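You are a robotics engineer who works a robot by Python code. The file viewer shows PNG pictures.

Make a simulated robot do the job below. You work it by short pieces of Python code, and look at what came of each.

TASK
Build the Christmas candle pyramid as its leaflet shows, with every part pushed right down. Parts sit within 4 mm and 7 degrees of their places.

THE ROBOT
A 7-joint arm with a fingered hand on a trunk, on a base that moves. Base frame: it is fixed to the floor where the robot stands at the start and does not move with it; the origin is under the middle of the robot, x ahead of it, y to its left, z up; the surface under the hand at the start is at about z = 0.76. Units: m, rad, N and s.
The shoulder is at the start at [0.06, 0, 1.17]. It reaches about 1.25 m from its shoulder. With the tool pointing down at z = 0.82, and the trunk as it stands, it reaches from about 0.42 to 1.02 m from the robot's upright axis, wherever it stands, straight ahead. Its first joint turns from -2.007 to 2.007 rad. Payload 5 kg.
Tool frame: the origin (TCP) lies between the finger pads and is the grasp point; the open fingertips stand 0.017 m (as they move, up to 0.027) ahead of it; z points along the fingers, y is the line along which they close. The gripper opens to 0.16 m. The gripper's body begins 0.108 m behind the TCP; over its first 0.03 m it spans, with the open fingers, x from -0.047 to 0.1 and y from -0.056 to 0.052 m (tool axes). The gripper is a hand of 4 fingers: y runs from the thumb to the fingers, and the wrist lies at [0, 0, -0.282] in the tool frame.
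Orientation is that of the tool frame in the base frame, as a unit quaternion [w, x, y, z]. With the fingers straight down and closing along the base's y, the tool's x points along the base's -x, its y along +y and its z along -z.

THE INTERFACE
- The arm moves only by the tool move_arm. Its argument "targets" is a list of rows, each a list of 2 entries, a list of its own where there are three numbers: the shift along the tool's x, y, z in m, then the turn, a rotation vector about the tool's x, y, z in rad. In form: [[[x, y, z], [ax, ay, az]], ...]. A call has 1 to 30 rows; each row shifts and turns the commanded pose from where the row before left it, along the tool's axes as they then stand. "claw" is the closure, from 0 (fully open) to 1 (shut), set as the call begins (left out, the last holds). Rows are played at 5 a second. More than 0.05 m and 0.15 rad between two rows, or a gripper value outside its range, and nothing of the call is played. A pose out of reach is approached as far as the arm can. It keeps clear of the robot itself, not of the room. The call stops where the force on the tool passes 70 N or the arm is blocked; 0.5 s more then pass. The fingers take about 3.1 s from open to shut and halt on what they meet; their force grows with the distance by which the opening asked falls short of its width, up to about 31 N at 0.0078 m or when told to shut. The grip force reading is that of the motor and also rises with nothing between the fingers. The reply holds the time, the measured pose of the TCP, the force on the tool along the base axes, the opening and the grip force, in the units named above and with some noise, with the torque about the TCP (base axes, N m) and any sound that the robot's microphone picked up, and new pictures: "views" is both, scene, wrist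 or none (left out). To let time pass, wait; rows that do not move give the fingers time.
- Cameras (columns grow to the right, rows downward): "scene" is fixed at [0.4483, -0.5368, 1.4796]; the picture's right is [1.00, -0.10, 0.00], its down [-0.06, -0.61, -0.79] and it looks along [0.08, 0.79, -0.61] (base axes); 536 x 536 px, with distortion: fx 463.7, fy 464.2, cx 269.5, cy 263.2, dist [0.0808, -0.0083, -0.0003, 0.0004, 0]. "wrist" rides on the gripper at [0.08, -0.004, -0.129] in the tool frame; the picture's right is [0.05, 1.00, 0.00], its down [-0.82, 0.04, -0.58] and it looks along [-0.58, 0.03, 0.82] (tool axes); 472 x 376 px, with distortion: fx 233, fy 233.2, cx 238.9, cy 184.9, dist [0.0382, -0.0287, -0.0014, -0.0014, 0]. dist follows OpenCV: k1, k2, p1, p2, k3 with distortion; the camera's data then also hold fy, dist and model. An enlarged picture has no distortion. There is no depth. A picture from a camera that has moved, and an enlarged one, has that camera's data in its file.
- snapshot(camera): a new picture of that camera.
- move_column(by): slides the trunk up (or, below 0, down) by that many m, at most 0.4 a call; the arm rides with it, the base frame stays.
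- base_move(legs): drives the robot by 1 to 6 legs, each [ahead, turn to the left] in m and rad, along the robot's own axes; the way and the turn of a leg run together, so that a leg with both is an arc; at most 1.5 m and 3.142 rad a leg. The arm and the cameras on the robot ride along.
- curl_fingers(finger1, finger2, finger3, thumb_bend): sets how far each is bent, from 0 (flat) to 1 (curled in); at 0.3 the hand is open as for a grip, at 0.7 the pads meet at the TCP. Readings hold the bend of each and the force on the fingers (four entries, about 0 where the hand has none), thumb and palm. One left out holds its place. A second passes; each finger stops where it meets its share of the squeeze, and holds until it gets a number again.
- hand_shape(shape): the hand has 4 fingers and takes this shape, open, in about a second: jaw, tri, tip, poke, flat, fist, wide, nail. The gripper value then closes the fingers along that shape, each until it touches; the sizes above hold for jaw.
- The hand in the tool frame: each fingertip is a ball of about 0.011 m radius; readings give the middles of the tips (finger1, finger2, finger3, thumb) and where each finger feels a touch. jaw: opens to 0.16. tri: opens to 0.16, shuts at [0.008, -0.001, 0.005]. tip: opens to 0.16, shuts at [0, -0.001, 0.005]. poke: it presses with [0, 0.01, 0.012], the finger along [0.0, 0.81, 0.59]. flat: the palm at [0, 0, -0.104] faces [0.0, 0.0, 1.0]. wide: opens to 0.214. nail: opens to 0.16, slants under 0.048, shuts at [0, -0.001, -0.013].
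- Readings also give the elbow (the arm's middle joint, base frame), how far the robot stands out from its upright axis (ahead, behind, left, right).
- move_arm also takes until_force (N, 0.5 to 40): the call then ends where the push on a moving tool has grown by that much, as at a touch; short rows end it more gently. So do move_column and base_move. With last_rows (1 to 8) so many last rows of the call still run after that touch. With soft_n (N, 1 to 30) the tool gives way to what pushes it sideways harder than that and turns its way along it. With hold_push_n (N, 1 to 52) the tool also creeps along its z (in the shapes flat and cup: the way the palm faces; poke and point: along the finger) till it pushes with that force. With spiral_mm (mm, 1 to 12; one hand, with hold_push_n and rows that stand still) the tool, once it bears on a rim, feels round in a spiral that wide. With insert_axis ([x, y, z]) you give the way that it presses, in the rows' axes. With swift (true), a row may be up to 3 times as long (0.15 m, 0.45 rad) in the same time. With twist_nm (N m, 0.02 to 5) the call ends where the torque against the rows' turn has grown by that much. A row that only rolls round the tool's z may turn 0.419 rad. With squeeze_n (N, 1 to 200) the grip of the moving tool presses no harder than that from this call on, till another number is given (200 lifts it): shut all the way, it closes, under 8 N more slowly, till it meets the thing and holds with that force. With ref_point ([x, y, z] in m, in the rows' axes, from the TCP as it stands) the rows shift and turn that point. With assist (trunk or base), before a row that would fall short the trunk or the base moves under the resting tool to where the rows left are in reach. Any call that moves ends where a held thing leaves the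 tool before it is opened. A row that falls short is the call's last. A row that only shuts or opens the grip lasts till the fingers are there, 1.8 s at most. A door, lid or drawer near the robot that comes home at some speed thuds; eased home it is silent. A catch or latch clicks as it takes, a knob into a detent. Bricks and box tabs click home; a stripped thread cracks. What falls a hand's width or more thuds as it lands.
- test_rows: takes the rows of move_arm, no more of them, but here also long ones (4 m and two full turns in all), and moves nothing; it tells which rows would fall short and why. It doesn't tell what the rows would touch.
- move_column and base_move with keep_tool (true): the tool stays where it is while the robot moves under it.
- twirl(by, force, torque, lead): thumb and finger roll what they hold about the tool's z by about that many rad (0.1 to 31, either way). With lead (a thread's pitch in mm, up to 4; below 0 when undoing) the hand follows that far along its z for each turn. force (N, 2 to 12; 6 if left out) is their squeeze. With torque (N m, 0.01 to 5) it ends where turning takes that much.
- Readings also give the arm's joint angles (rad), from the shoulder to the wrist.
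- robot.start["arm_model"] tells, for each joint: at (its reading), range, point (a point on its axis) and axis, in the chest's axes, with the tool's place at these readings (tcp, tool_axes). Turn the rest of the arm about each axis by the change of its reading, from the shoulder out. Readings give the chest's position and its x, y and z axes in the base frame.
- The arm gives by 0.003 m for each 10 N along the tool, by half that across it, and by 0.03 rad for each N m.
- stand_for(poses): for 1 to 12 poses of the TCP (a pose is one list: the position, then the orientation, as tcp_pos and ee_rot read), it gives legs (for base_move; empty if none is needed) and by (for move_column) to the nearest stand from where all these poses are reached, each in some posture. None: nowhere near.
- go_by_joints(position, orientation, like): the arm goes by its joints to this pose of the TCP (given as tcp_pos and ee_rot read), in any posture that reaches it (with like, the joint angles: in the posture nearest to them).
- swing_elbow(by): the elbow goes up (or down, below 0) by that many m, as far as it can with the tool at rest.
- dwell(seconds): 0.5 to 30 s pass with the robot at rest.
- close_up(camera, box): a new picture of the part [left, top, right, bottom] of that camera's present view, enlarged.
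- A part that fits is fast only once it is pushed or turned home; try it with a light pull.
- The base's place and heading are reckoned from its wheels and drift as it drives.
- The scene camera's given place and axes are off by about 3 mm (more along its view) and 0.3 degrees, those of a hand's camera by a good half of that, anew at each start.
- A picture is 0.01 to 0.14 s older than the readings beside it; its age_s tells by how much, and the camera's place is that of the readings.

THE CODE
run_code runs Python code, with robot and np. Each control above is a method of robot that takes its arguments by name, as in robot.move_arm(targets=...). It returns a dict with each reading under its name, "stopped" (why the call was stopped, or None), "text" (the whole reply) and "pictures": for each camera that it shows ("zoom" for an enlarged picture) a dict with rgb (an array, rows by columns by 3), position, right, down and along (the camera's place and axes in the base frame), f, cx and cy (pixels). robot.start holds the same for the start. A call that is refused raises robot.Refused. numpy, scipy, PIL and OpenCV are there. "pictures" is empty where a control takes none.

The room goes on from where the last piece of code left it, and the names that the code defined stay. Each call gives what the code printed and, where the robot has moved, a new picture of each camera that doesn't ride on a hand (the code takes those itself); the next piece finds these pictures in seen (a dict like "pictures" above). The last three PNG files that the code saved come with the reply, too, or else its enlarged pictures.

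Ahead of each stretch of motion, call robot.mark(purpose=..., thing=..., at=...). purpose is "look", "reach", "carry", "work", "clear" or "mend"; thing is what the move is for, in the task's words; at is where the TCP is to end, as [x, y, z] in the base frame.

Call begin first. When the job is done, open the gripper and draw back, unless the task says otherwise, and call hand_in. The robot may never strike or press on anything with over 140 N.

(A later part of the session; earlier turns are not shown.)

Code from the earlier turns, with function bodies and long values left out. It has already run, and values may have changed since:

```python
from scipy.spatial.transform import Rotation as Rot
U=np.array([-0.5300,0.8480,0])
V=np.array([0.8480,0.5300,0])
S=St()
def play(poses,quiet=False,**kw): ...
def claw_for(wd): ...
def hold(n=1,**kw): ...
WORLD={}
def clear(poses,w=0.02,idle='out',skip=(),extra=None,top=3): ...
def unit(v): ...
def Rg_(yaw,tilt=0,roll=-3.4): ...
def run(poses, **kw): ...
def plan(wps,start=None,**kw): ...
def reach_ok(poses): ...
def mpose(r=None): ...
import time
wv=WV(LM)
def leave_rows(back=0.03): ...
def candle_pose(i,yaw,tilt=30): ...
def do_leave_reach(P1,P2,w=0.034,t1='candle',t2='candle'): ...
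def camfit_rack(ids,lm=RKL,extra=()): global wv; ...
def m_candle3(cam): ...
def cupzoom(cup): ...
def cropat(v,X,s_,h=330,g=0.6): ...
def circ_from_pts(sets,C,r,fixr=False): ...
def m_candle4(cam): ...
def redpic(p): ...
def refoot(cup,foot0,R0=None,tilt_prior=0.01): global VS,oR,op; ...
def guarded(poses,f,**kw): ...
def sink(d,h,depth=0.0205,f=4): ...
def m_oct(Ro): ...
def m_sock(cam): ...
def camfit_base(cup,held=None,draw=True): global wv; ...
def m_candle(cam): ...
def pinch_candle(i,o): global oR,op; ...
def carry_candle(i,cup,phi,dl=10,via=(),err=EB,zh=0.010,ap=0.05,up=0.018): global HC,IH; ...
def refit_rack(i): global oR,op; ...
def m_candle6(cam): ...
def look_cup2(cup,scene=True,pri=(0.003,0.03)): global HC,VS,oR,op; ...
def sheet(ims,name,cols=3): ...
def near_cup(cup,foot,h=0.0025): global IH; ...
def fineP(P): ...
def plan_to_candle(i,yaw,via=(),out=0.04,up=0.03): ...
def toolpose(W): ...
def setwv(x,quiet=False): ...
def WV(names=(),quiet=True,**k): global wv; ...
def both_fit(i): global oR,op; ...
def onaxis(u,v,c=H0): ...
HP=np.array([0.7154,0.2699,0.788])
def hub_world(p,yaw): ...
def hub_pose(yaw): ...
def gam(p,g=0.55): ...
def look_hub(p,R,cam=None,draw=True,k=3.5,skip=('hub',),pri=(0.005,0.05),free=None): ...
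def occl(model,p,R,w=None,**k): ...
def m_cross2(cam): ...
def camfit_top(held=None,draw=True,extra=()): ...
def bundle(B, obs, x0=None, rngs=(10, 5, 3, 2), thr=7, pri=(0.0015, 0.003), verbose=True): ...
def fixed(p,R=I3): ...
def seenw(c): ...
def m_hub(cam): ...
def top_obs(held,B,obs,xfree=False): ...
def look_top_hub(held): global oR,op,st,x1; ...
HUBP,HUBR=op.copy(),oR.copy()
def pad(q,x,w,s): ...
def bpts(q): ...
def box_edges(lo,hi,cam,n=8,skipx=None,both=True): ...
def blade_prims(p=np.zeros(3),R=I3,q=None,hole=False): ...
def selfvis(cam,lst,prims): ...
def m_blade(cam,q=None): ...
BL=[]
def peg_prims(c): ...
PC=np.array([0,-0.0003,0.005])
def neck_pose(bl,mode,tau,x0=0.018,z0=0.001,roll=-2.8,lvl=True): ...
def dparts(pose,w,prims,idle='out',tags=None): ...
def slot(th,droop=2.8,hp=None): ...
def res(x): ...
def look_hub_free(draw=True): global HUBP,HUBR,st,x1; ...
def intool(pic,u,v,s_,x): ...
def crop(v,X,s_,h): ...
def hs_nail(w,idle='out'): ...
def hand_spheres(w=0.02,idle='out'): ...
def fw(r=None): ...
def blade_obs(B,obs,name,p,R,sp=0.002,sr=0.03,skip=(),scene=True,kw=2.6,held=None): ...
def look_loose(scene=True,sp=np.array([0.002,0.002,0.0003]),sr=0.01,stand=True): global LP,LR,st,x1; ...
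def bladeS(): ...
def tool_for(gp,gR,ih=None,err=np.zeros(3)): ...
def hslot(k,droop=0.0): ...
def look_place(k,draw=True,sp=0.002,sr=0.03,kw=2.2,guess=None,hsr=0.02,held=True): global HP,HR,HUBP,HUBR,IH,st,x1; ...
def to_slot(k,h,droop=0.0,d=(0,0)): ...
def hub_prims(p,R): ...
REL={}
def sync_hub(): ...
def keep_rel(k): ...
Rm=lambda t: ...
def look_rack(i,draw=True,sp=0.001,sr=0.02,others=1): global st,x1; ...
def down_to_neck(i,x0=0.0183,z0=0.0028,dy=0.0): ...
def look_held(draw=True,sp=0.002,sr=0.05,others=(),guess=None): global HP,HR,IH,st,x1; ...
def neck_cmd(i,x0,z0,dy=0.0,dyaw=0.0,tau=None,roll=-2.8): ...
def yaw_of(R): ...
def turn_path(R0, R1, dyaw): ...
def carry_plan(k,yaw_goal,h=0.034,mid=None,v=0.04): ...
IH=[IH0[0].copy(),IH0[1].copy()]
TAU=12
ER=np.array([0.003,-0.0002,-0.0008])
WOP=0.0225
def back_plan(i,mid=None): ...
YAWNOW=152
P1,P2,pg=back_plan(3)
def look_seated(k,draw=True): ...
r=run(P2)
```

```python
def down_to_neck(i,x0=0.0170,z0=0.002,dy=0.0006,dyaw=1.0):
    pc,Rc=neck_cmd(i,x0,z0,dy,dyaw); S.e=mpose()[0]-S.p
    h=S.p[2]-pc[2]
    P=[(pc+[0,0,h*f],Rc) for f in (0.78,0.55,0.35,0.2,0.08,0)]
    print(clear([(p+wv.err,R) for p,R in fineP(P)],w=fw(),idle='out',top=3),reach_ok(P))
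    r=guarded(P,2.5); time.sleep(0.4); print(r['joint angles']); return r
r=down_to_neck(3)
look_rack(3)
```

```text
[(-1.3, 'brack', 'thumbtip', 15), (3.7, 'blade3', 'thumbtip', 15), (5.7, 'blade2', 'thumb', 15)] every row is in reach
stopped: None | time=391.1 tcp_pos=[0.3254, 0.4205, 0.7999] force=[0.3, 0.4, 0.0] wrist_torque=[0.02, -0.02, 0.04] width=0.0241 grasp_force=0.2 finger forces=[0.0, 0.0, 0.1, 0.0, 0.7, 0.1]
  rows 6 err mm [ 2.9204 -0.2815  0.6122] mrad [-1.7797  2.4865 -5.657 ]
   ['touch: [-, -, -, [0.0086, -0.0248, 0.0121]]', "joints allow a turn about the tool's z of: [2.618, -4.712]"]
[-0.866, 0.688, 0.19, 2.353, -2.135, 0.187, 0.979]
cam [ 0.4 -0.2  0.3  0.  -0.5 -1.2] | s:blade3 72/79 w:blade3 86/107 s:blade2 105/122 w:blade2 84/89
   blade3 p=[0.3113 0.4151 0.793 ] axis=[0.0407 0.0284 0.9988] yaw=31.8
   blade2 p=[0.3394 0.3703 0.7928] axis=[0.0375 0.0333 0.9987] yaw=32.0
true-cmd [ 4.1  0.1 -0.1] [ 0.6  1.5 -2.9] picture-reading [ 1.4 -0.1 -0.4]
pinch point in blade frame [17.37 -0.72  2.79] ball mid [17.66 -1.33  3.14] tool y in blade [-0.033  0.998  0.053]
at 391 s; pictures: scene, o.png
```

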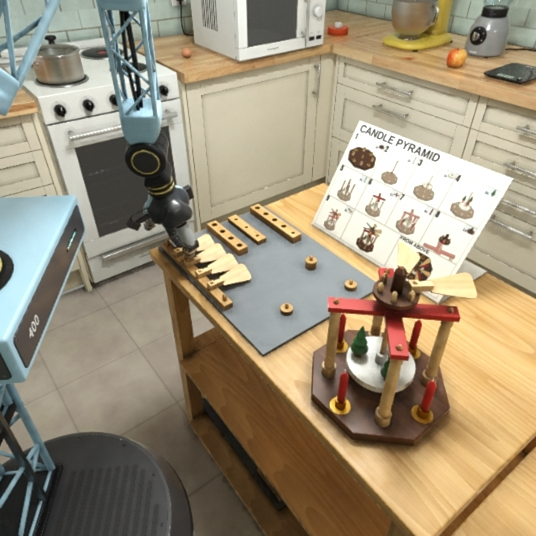

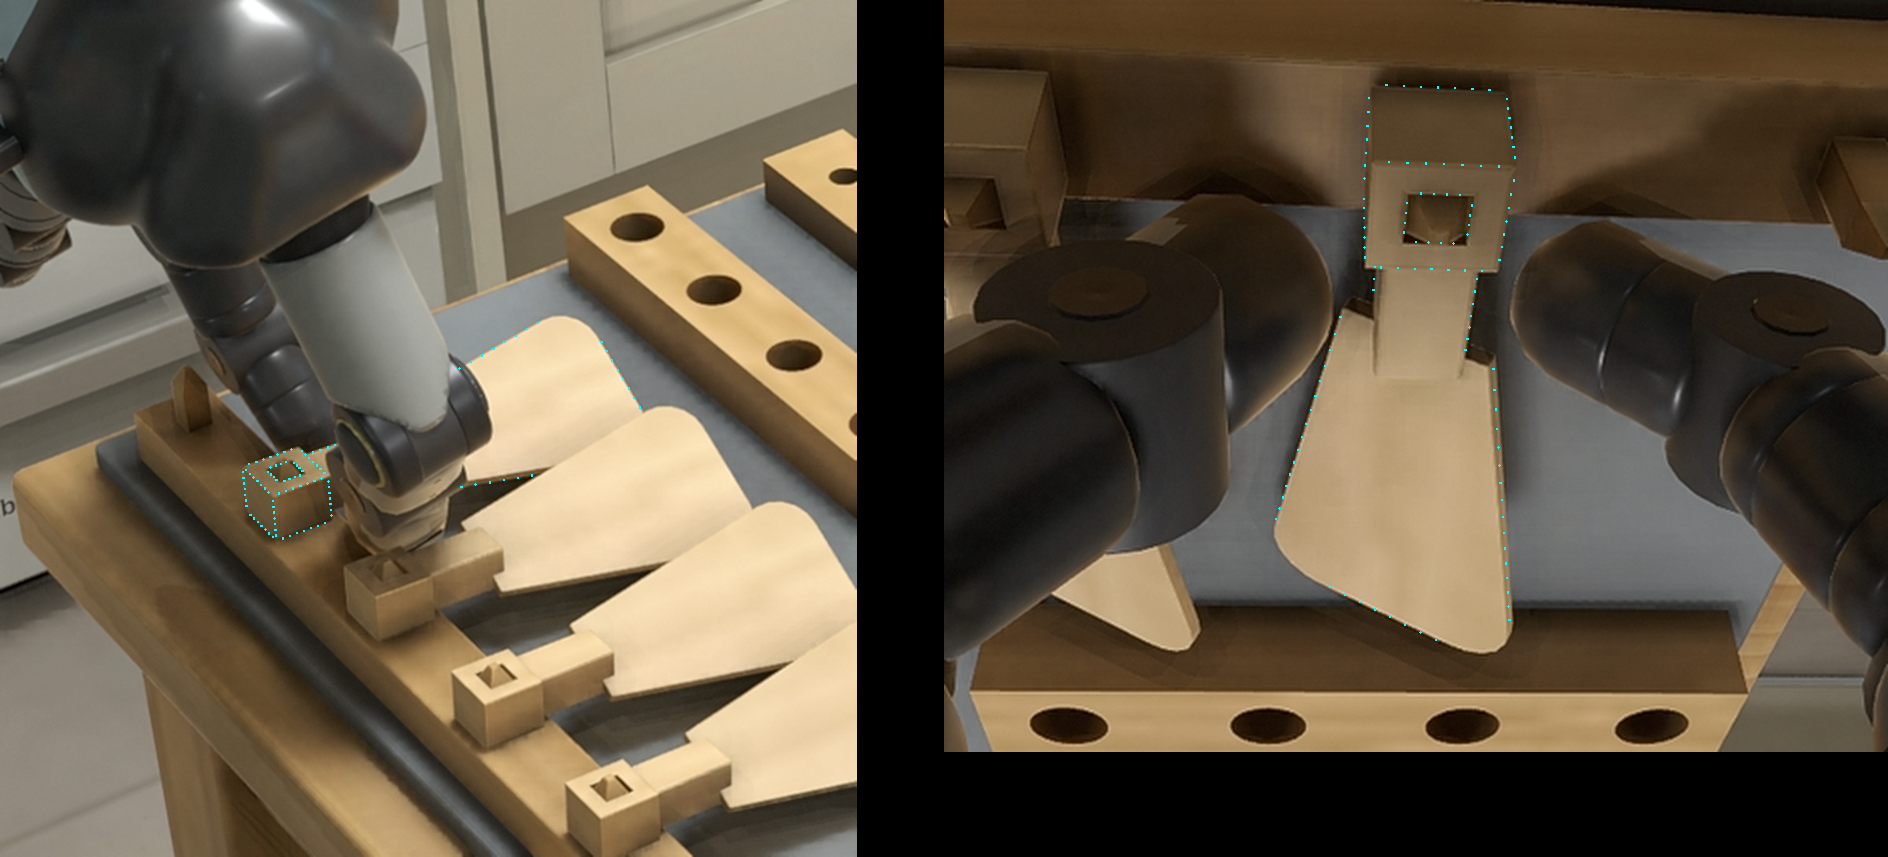

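```python
d=BL[3][1][:,1]*0.0015
r=play([(S.p+d,S.R)],quiet=True); time.sleep(0.25)
look_rack(3,draw=False)
p,R=BL[3]; q=1000*R.T@(wv.p+wv.R@PC-p)
if abs(q[1]-0.8)<0.9:
    r=hold(3,claw=1.0,squeeze_n=14); print(r['fingertips'],r['bend'])
    WORLD.pop('blade3'); look_held(others=(2,),guess=BL[3],sp=0.0006,sr=0.03)
    t=S.last['fingertips']; print('balls in blade',[np.round(1000*IH[1].T@(np.array(t[k])-IH[0]),1) for k in(1,3)])
```

```text
cam [ 0.2 -0.3  0.2 -0.4 -0.4 -1.2] | s:blade3 76/83 w:blade3 80/106 s:blade2 106/123 w:blade2 85/90
   blade3 p=[0.3114 0.4151 0.793 ] axis=[0.0422 0.0252 0.9988] yaw=31.8
   blade2 p=[0.3395 0.3702 0.793 ] axis=[0.0396 0.0316 0.9987] yaw=32.0
true-cmd [ 4.1 -0.3  0.4] [-0.7  1.  -2.5] picture-reading [ 1.2 -1.3  0. ]
pinch point in blade frame [17.16  0.46  3.26] ball mid [17.24 -0.29  3.24] tool y in blade [-0.034  0.998  0.048]
stopped: None | time=393.5 tcp_pos=[0.325, 0.4226, 0.7999] force=[1.8, -1.6, 0.8] wrist_torque=[-0.05, -0.02, 0.02] width=0.007 grasp_force=13.5 finger forces=[0.1, 12.2, 0.0, 0.1, 14.9, 0.0]
  rows 3 err mm [3.3013 0.5419 0.6162] mrad [-1.0217  0.6915 -7.6721]
   ['mean force: [1.35, -0.89, 0.71]', 'touch: [-, [-0.0011, 0.006, 0.0045], -, [0.0002, -0.0062, 0.0044]]', "joints allow a turn about the tool's z of: [2.618, -4.712]"]
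[[0.03, 0.104, -0.0005], [-0.0006, 0.0137, 0.0054], [-0.0302, 0.1012, 0.0017], [0.0004, -0.0162, 0.0039]] [0.19, 0.69, 0.21, 0.69]
cam [ 0.3 -0.4  0.5 -0.5  0.2 -0.9] | s:heldb 72/79 w:heldb 57/75 w:blade2 87/97
   heldb p=[0.3113 0.4151 0.7933] axis=[0.008  0.0084 0.9999] yaw=34.0
   blade2 p=[0.3395 0.3702 0.793 ] axis=[0.0393 0.0315 0.9987] yaw=32.1
true-cmd [ 4.5 -0.5  0. ] [-1.1  0.8 -2.2] picture-reading [ 1.3 -1.3  0. ]
ypr [34.   0.6 -0.1] pinch in blade [17.5 -0.7  1.9] IH [17.5  0.2  3.1] [179.6 -12.4 177.1]
touch [None, array([18.5,  5.6,  3. ]), None, array([17.1, -6.6,  2.1])]
balls in blade [array([18.2, 13.3,  2.4]), array([ 16.7, -16.6,   2. ])]
at 394 s; pictures: scene, o.png
```

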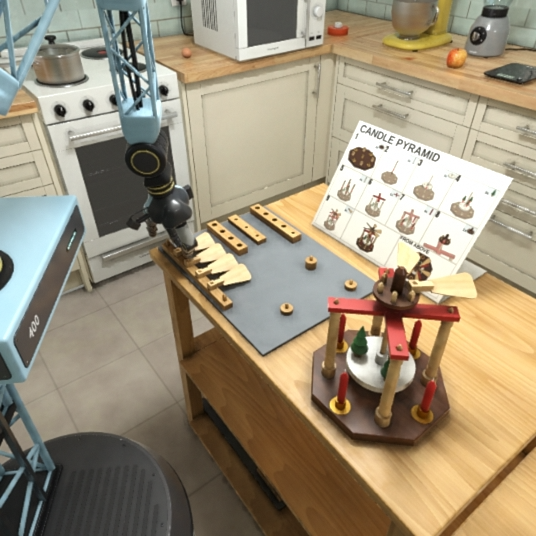

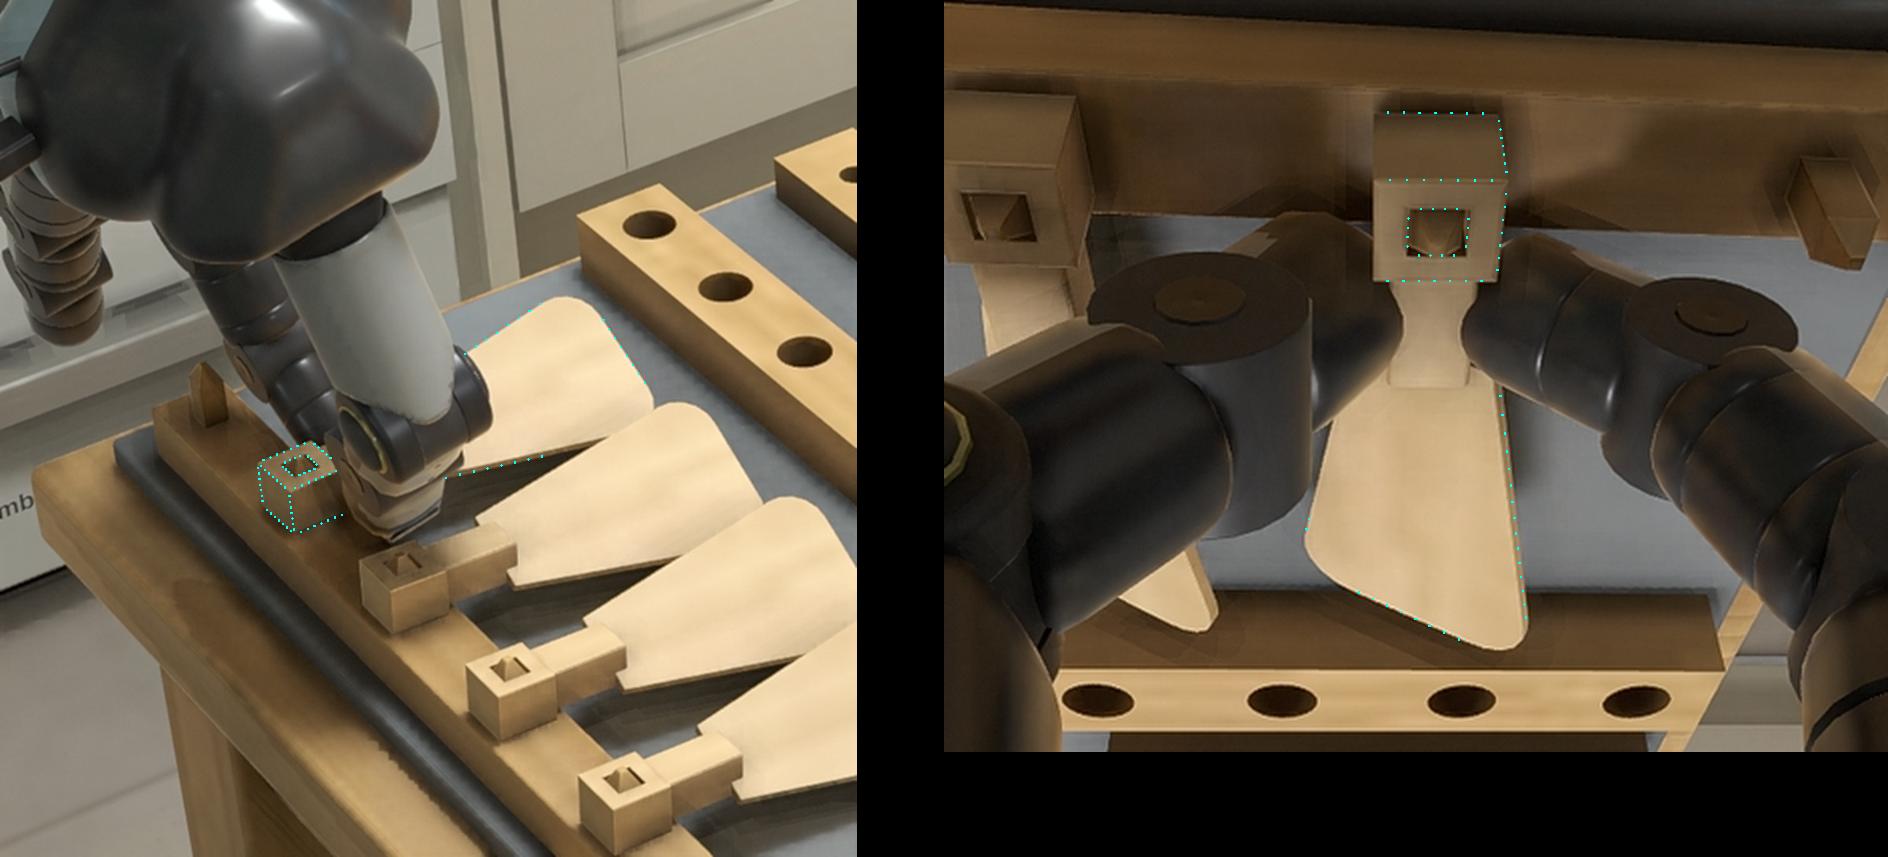

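```python
def lift_off(i,dy=0.0,dx=0.0,**kw):
    robot.mark(purpose='carry',thing='blade',at=[0.70,0.0,1.0])
    S.e=mpose()[0]-S.p; p0=S.p+U*dy+V*dx
    r=guarded([(p0+[0,0,z],S.R) for z in (0.001,0.003,0.007,0.012,0.017,0.022,0.026)],4.5,**kw); time.sleep(0.35)
    look_held(others=(i-1,) if i>0 else (),sp=0.0012,sr=0.03); return r
r=lift_off(3,-0.0008)
```

```text
stopped: None | time=395.4 tcp_pos=[0.3268, 0.421, 0.8258] force=[0.1, -0.4, -0.3] wrist_torque=[-0.02, 0.05, -0.01] width=0.007 grasp_force=6.4 finger forces=[0.0, 6.3, 0.0, 0.0, 6.0, 0.1]
  rows 7 err mm [ 4.6846 -0.3715  0.5162] mrad [-1.7797  2.4865 -5.657 ]
   ['touch: [-, [-0.002, 0.0071, 0.0062], -, [-0.0004, -0.005, 0.0054]]', "joints allow a turn about the tool's z of: [2.443, -4.712]"]
cam [-0.1 -0.2  0.4  0.8 -1.5  0.5] | s:heldb 94/98 w:heldb 68/83 w:blade2 85/90
   heldb p=[0.3111 0.4164 0.8193] axis=[0.0128 0.0227 0.9997] yaw=32.6
   blade2 p=[0.3396 0.3701 0.793 ] axis=[0.0376 0.0281 0.9989] yaw=31.7
true-cmd [4.1 0.6 0.3] [ 0.1  1.3 -0.9] picture-reading [-0.7  0.7  0.1]
ypr [32.6  1.3 -0.7] pinch in blade [17.3 -1.2  2.4] IH [17.4  1.1  3.5] [-178.8  -13.   176.1]
touch [None, array([19.4,  6.3,  2.1]), None, array([17.9, -5.8,  1.8])]
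at 395 s; pictures: scene, o.png
```

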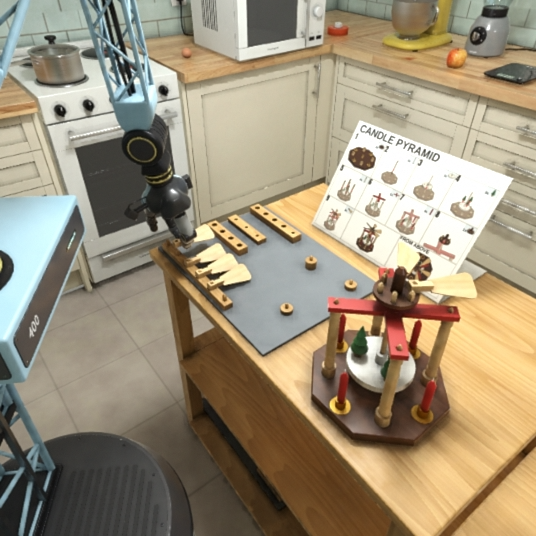

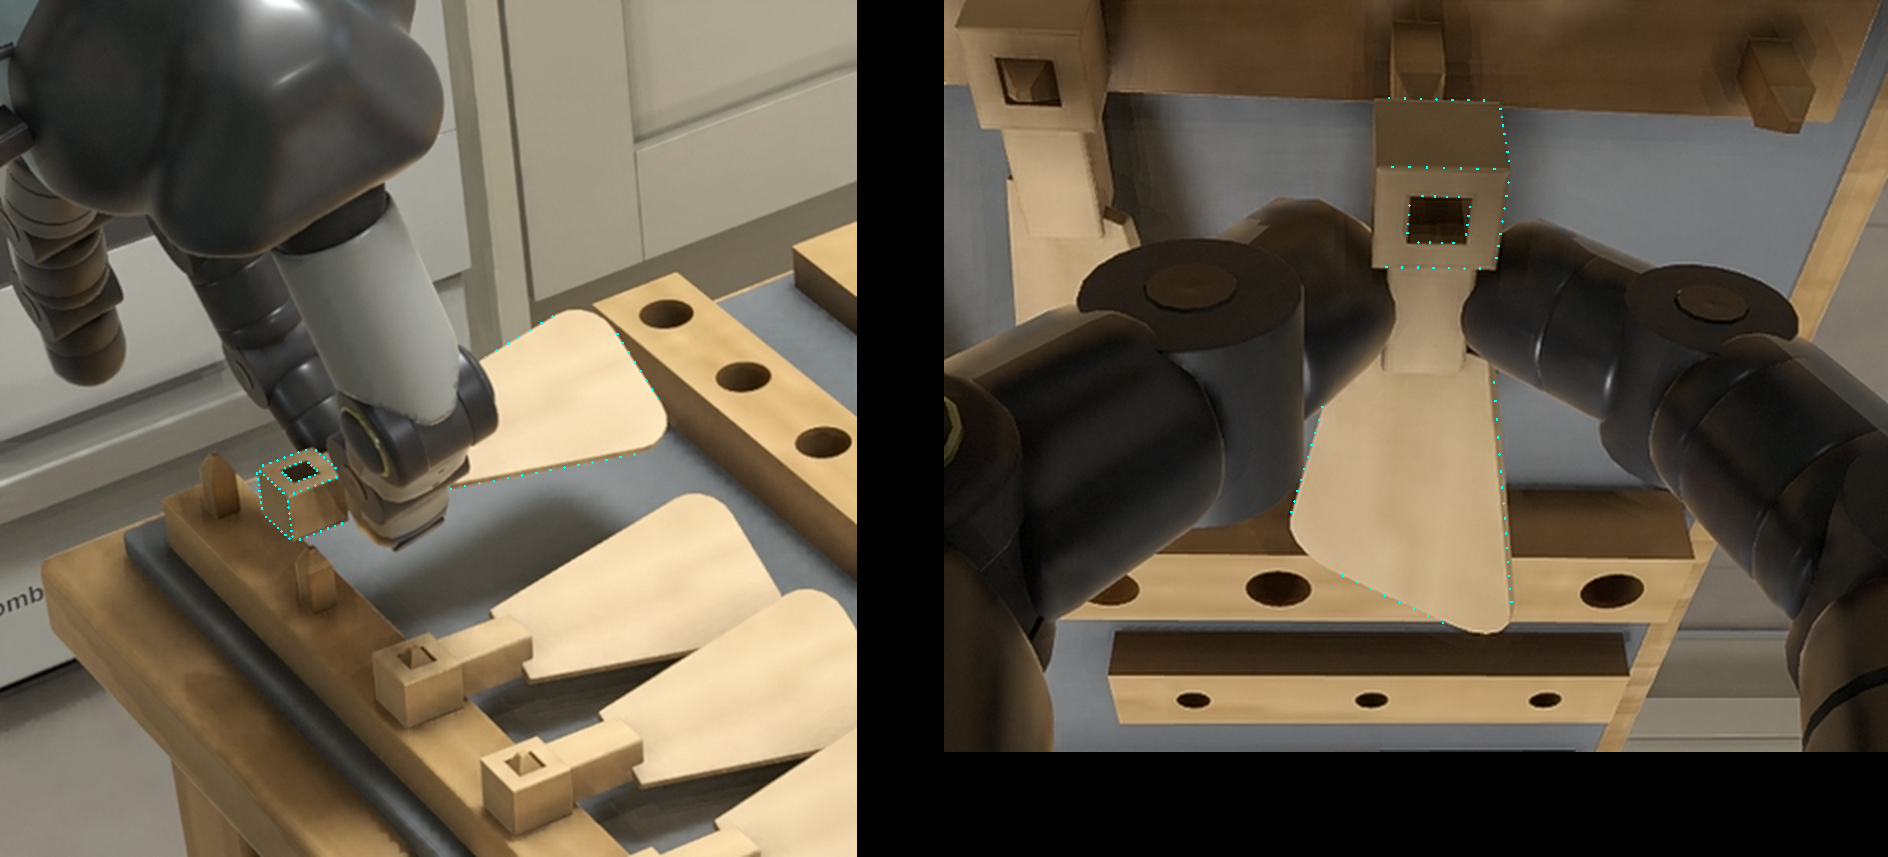

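```python
IH0=[IH[0].copy(),IH[1].copy()]
EH=np.array([0.0025,-0.002,-0.0007])
P,pT,RT=carry_plan(2,212,h=0.030)
```

```text
yaw 124 -> 213
19 path [(8.1, 'hub', 'held', 54), (20.2, 'pb1', 'held', 54), (24.5, 'pegs', 'held', 0)]
seat [(2.1, 'hub', 'thumbtip', 0), (6.3, 'pb1', 'thumbtip', 0), (24.7, 'cross', 'thumbtip', 0), (30.5, 'spindle', 'thumbtip', 0)]
open 0.018 [(3.2, 'hub', 'thumbtip', 0), (4.7, 'pb1', 'thumbtip', 0), (24.3, 'cross', 'thumbtip', 0)]
open 0.024 [(2.3, 'pb1', 'thumbtip', 0), (4.3, 'hub', 'thumbtip', 0), (24.0, 'cross', 'thumbtip', 0)]
every row is in reach
at 395 s; pictures: scene
```

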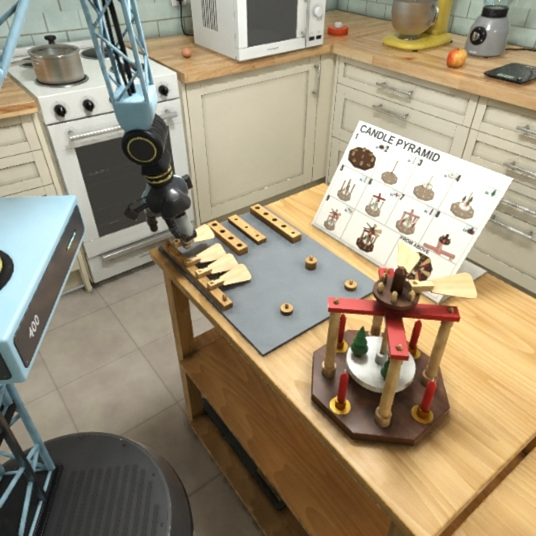

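```python
def look_k(k,draw=True,sp=0.0005,sr=0.012):
    global IH
    IH=[IH0[0].copy(),IH0[1].copy()]
    look_place(k,sp=sp,sr=sr,draw=draw,held=False)
    print('  in hand now',np.round(1000*wv.R.T@(HP-wv.p),1),np.round(Rot.from_matrix(wv.R.T@HR).as_euler('ZYX',degrees=True),1))
    gp,gR=hslot(k); p_,R_=wv.p+wv.R@IH0[0],wv.R@IH0[1]; print('  by rack IH',np.round(1000*gR.T@(p_-gp),2),np.round(np.degrees(Rot.from_matrix(gR.T@R_).as_rotvec()),2))
    sync_hub()
robot.mark(purpose='carry',thing='blade',at=(pT+EH).round(4).tolist())
r=run(P); time.sleep(0.4); print(r['joint angles'])
look_k(2)
```

```text
stopped: None | time=399.8 tcp_pos=[0.6788, 0.0349, 1.036] force=[0.4, 0.3, -0.4] wrist_torque=[-0.02, -0.01, -0.01] width=0.008 grasp_force=5.9 finger forces=[0.1, 6.2, 0.0, 0.0, 6.1, 0.0]
  rows 19 err mm [ 2.1908 -0.9996 -1.9446] mrad [-6.0102  2.3826 -4.2058]
   ['touch: [-, [0.0001, 0.0064, 0.0057], -, [0.0003, -0.0064, 0.0052]]', "joints allow a turn about the tool's z of: [4.363, -2.269]"]
[-0.457, 0.62, -0.621, 1.728, -2.651, -1.168, -0.925]
cam [ 0.9 -1.2  0.4  0.7 -2.9  0.7] | w:cross 10/13 w:cross 16/24 w:C_nl 2/3 s:hub 102/121 w:hub 66/80 s:heldb 62/70 w:heldb 75/84
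   disc p=[0.7009 0.0007 0.8282] axis=[0. 0. 1.] yaw=0.0
   hub p=[ 0.7013 -0.0001  0.9941] axis=[0.0224 0.0217 0.9995] yaw=1.8
   heldb p=[0.688  0.0235 1.0307] axis=[0.0303 0.0293 0.9991] yaw=121.1
true-cmd [ 3.2 -2.3 -1.2] [-3.1  4.1 -0.1] picture-reading [ 1.9 -0.1  1.7]
blade in slot frame mm [-0.25  0.02 29.74] rot deg xyz [ 0.61  0.14 -0.67] IH [17.4  1.1  3.5] [-178.8  -13.   176.1]
  in hand now [16.9  0.8  3.3] [-178.2  -12.8  176. ]
  by rack IH [-0.64  0.31 29.43] [ 0.56  0.34 -0.04]
at 400 s; pictures: scene, o.png
```

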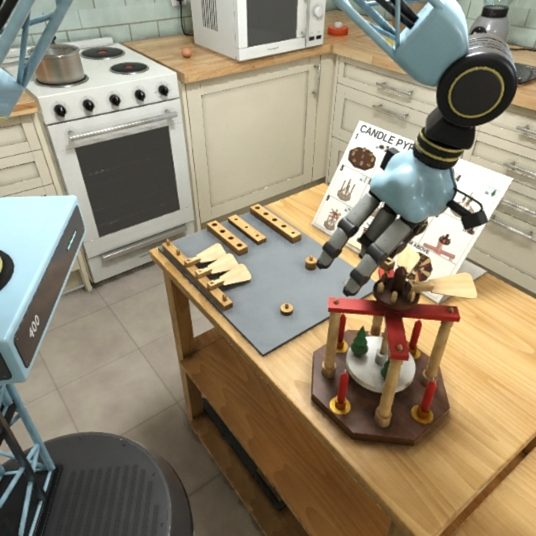

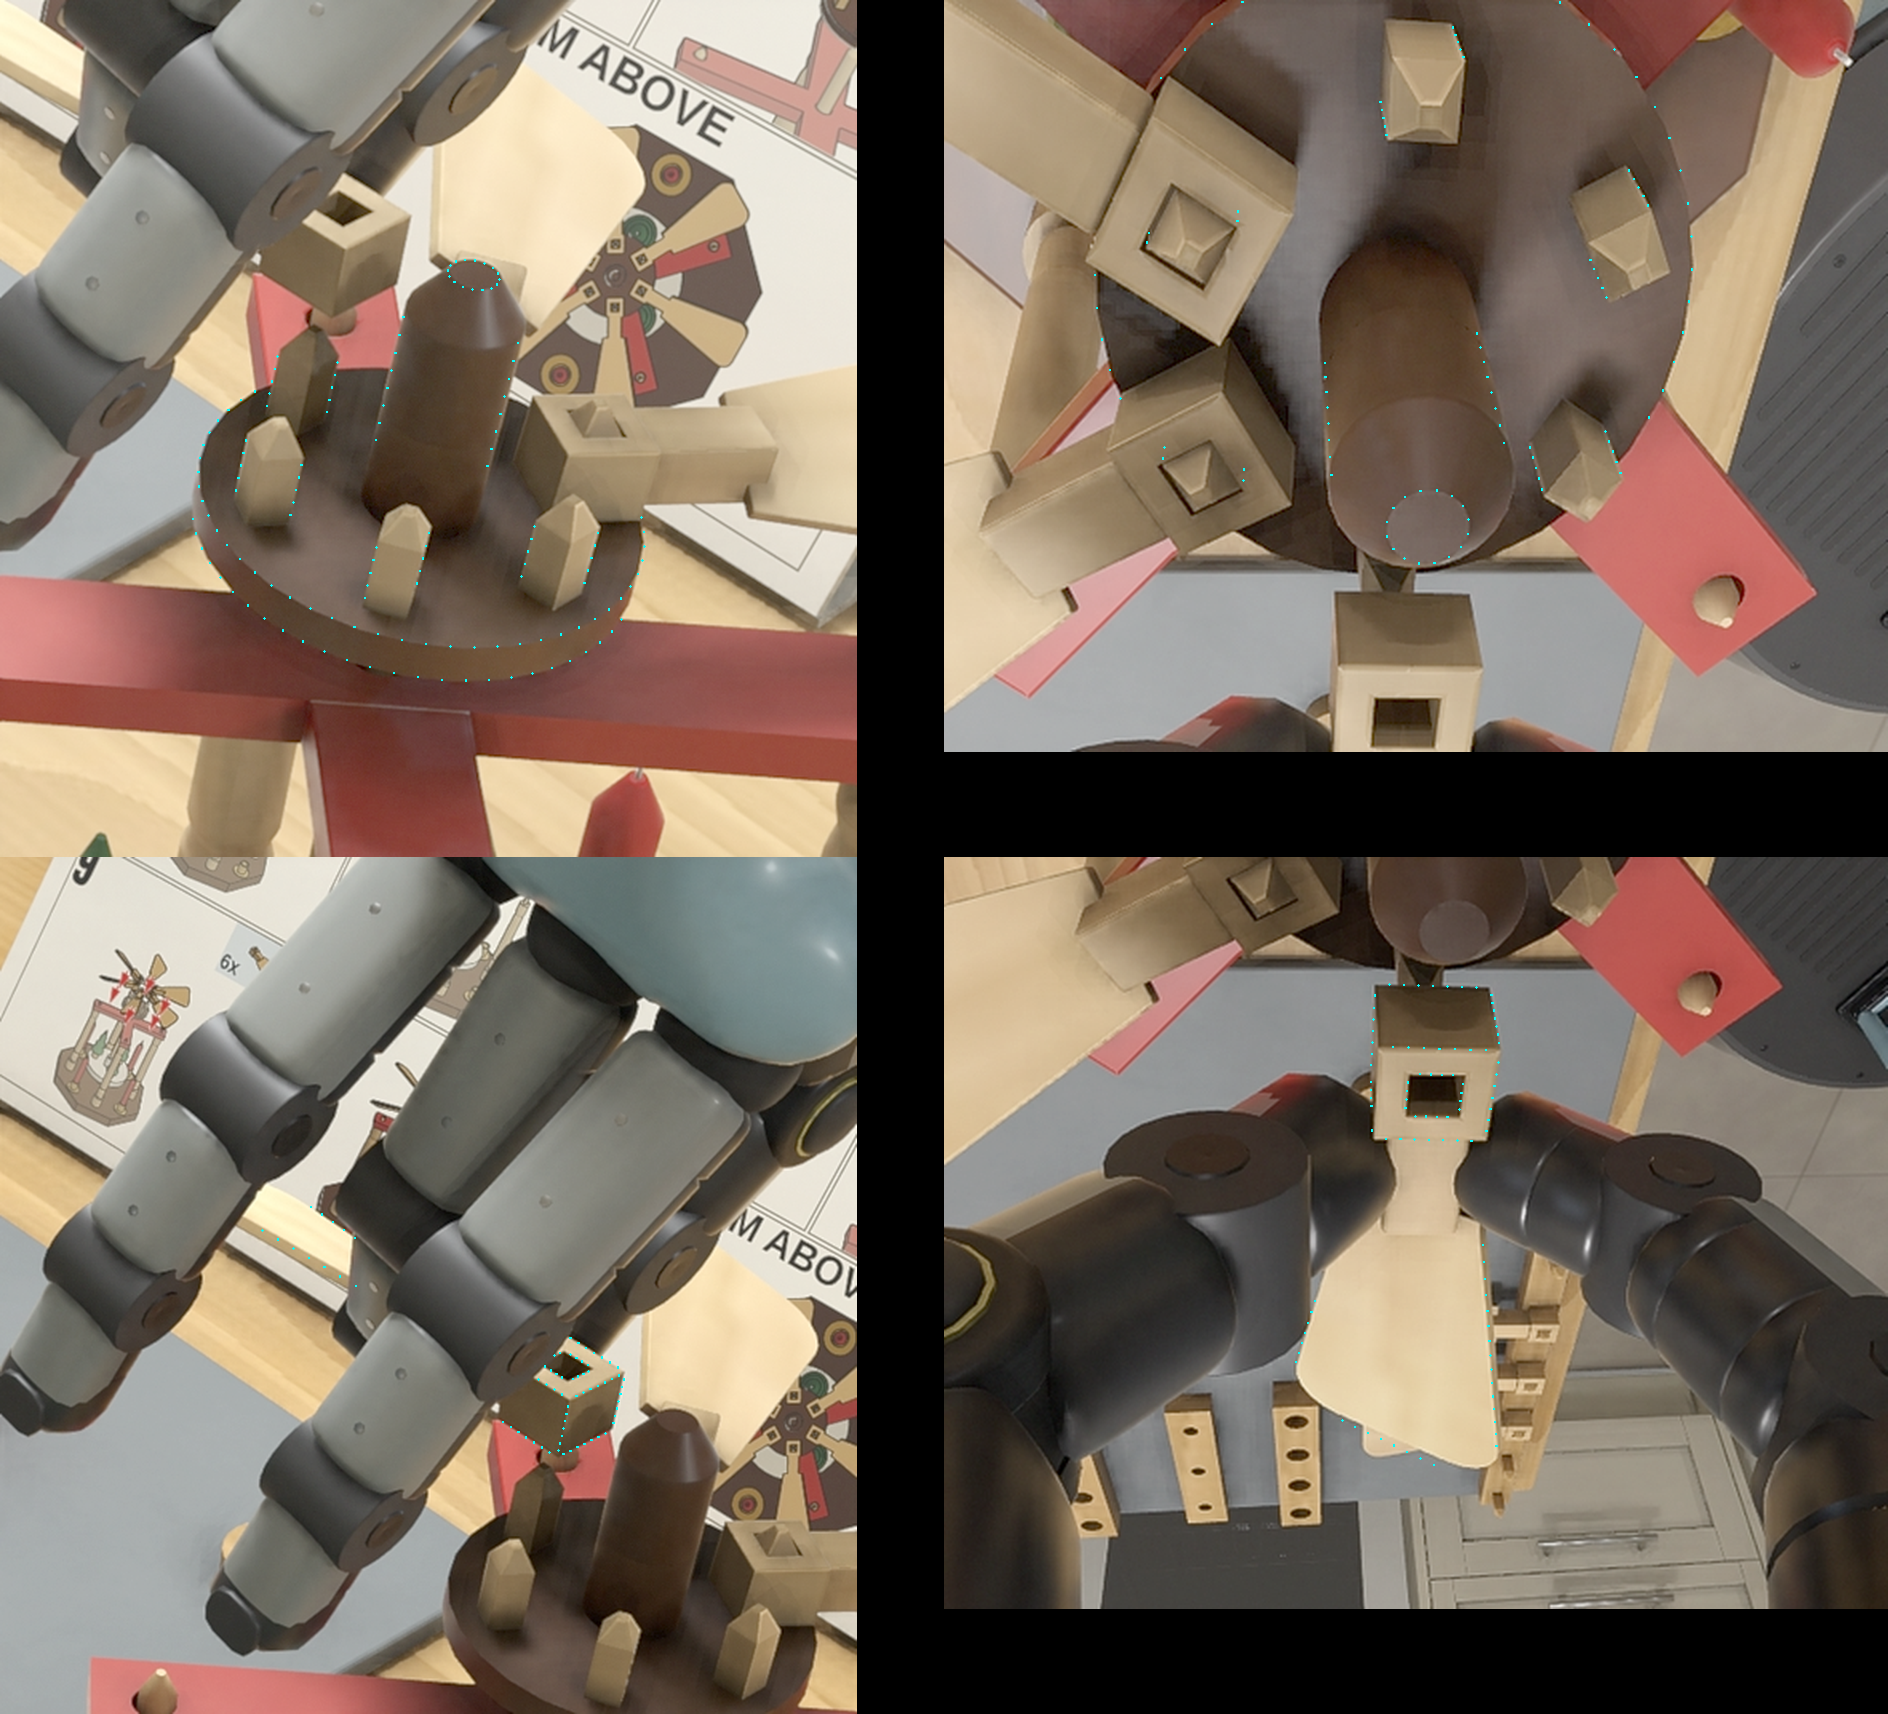

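```python
def push_home(k,extra=0.002,f=2.5):
    gp,gR=hslot(k); h=(gR.T@(HP-gp))[2]
    pa,Ra=to_slot(k,0.021,0.2); pb,_=to_slot(k,-extra,0.2)
    robot.mark(purpose='work',thing='blade',at=(pb+wv.err).round(4).tolist()); S.e=mpose()[0]-S.p
    P=([(0.5*(S.p+pa),Ra),(pa,Ra)] if h>0.024 else [])+[(pa+(pb-pa)*t,Ra) for t in (0.17,0.34,0.51,0.66,0.79,0.89,0.96,1.0)]+[(pb,Ra)]*2
    r=guarded(P,f); time.sleep(0.3); return r
r=push_home(2)
look_k(2,sp=0.001,sr=0.02)
```

```text
stopped: None | time=402.4 tcp_pos=[0.6784, 0.0351, 1.0069] force=[0.1, -0.5, -0.1] wrist_torque=[0.03, 0.01, 0.0] width=0.0086 grasp_force=6.4 finger forces=[0.1, 6.1, 0.1, 0.0, 6.0, 0.0]
  rows 12 err mm [ 2.8425 -0.2107  0.6849] mrad [-1.0781  1.4642 -3.252 ]
   ['mean force: [-0.16, -0.02, 0.16]', 'touch: [-, [-0.0004, 0.0056, 0.0048], -, [-0.0004, -0.0062, 0.0043]]', "joints allow a turn about the tool's z of: [4.538, -2.094]"]
cam [ 2.2 -0.1 -0.1 -0.3 -3.4  1.6] | w:cross 5/10 w:cross 20/26 s:hub 81/98 w:hub 44/70 s:heldb 46/51 w:heldb 38/50
   disc p=[0.7009 0.0007 0.8282] axis=[0. 0. 1.] yaw=0.0
   hub p=[ 0.7014 -0.0002  0.9946] axis=[0.0154 0.0282 0.9995] yaw=1.9
   heldb p=[0.6875 0.0238 1.0005] axis=[0.0013 0.0475 0.9989] yaw=122.7
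true-cmd [ 2.8 -2.1  0.4] [-2.7  1.5  1. ] picture-reading [ 1.9 -0.2 -0.5]
blade in slot frame mm [ 0.66 -0.67 -0.6 ] rot deg xyz [-0.09  1.37  0.75] IH [17.4  1.1  3.5] [-178.8  -13.   176.1]
  in hand now [16.7 -0.2  3.2] [-178.9  -14.5  176.1]
  by rack IH [ 0.02  0.57 -0.96] [-0.04 -0.07  0.6 ]
at 402 s; pictures: scene, o.png
```

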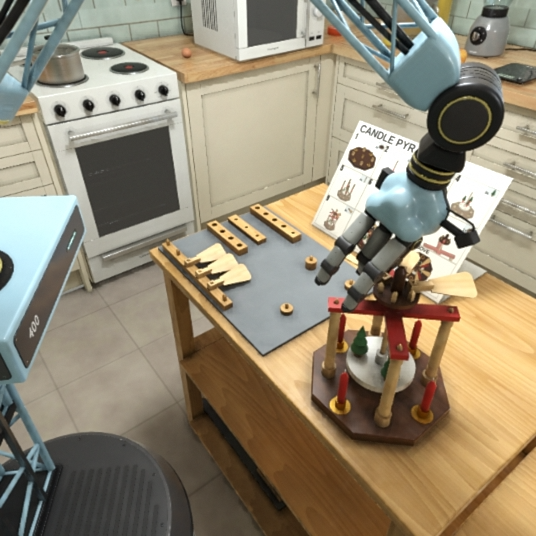

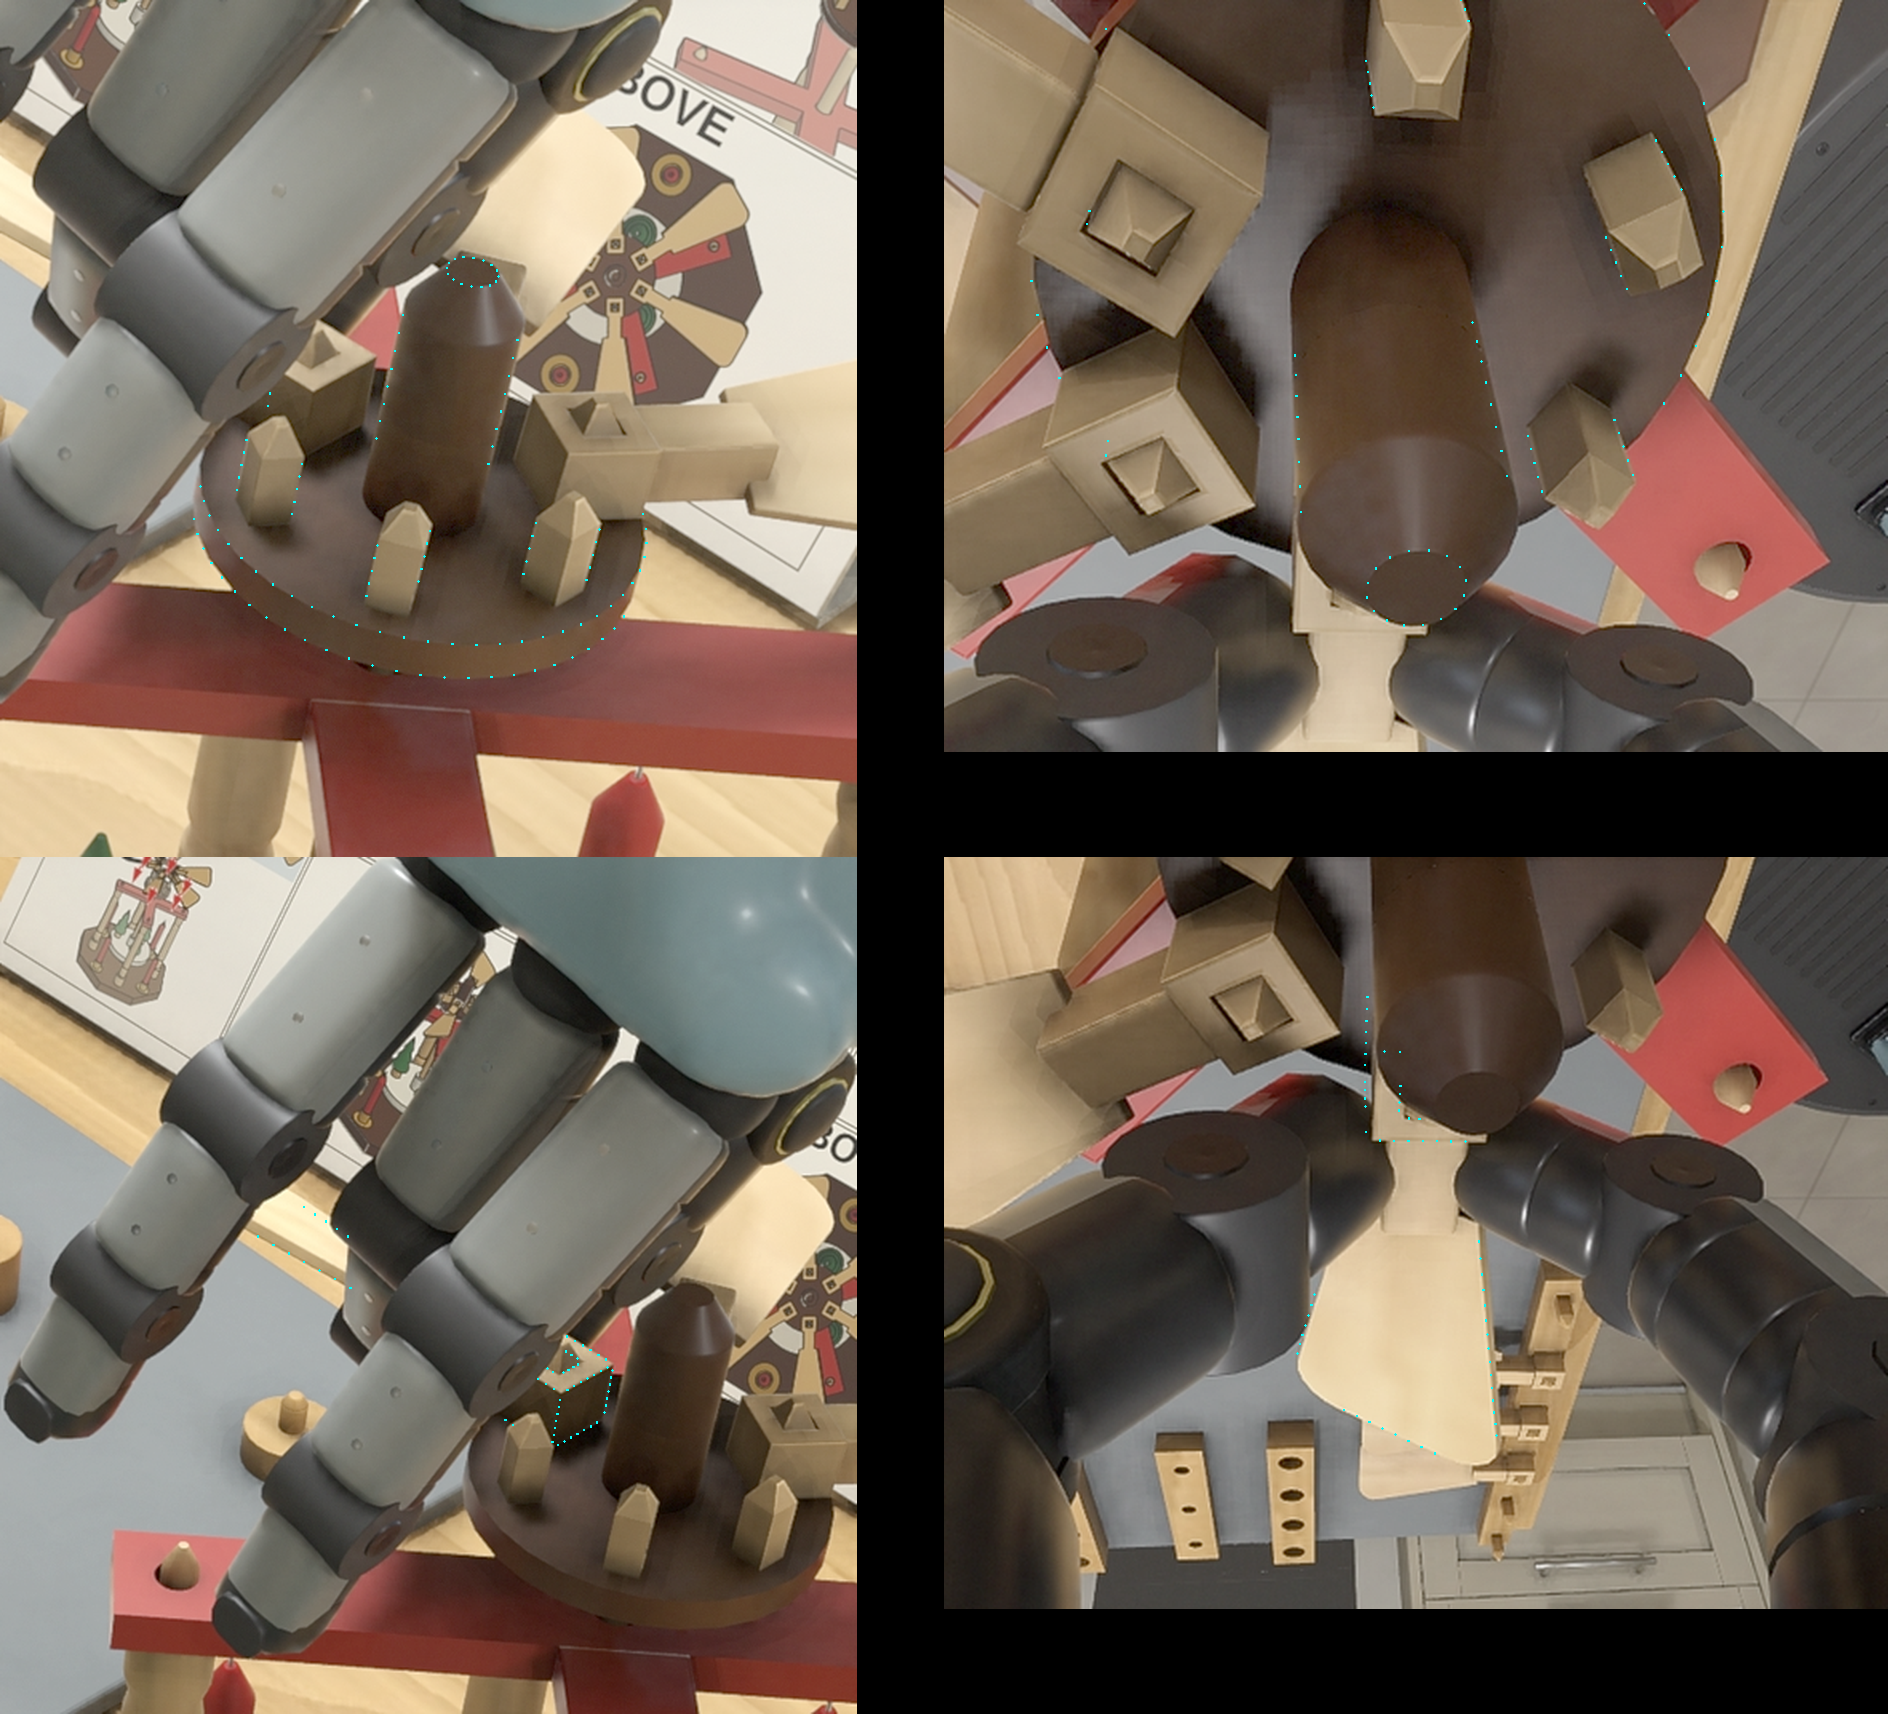

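```python
S.e=mpose()[0]-S.p
r=guarded([(S.p+[0,0,-0.001],S.R)]+[(S.p+[0,0,-0.002],S.R)]*3,2.5); time.sleep(0.2)
look_k(2,sp=0.001,sr=0.02,draw=False)
DREL=(np.array([0,0,0.0004]),Rot.from_rotvec(np.radians([-1.5,2.6,0])).as_matrix())
REL[2]=DREL; sync_hub(); YAWNOW=213; ER=np.array([0.0035,0.0003,-0.0006])
P1,P2,pg=back_plan(2)
```

```text
stopped: stopped in row 4: the force on the tool changed by as much as was asked; the commanded pose now lies on the row's line, as far along as the tool got | time=403.6 tcp_pos=[0.6791, 0.0364, 1.0067] force=[0.8, 0.5, 1.7] wrist_torque=[-0.01, -0.01, -0.01] width=0.0077 grasp_force=9.5 finger forces=[0.1, 8.8, 0.1, 0.1, 8.7, 0.0]
  rows 4 err mm [3.5366 1.0925 2.4849] mrad [-3.0332  2.6651 -5.718 ]
   ['mean force: [0.0, 0.12, 2.84]', 'touch: [-, [-0.0002, 0.0064, 0.0051], -, [0.0, -0.006, 0.0049]]', "joints allow a turn about the tool's z of: [4.363, -2.094]", "stopped in row 4: the force on the tool changed by as much as was asked; the commanded pose now lies on the row's line, as far along as the tool got"]
  cmd now [0.6765 0.0392 1.0048] t 0.0
cam [ 1.  -0.6 -1.2 -0.4 -2.7  1.1] | w:cross 6/9 w:cross 17/26 s:hub 81/98 w:hub 49/67 s:heldb 36/41 w:heldb 36/41
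   disc p=[0.7009 0.0007 0.8282] axis=[0. 0. 1.] yaw=0.0
   hub p=[ 0.7014 -0.0001  0.9945] axis=[-0.0003  0.0328  0.9995] yaw=1.9
   heldb p=[0.687  0.0234 1.0006] axis=[0.0226 0.0657 0.9976] yaw=122.1
true-cmd [ 2.8 -1.9  1. ] [-2.3  2.3  0.9] picture-reading [-0.4 -1.1 -1.9]
blade in slot frame mm [ 0.35 -0.07 -0.14] rot deg xyz [2.11 0.91 0.22] IH [17.4  1.1  3.5] [-178.8  -13.   176.1]
  in hand now [16.7  0.8  1.8] [-178.3  -14.7  177.5]
  by rack IH [ 0.06  0.35 -1.93] [ 0.61 -0.82  0.62]
turn -90
leave [(2.4, 'pb1', 'thumbtip', 0), (2.4, 'pb2', 'f2tip', 7), (3.6, 'hub', 'thumbtip', 0)]
17 path [(19.0, 'pegs', 'idle', 48), (20.3, 'blade2', 'thumbtip', 48), (24.5, 'blade1', 'thumbtip', 48)]
every row is in reach
at 404 s; pictures: scene, 1887_zoom.png, 1888_zoom.png, 1889_zoom.png
```

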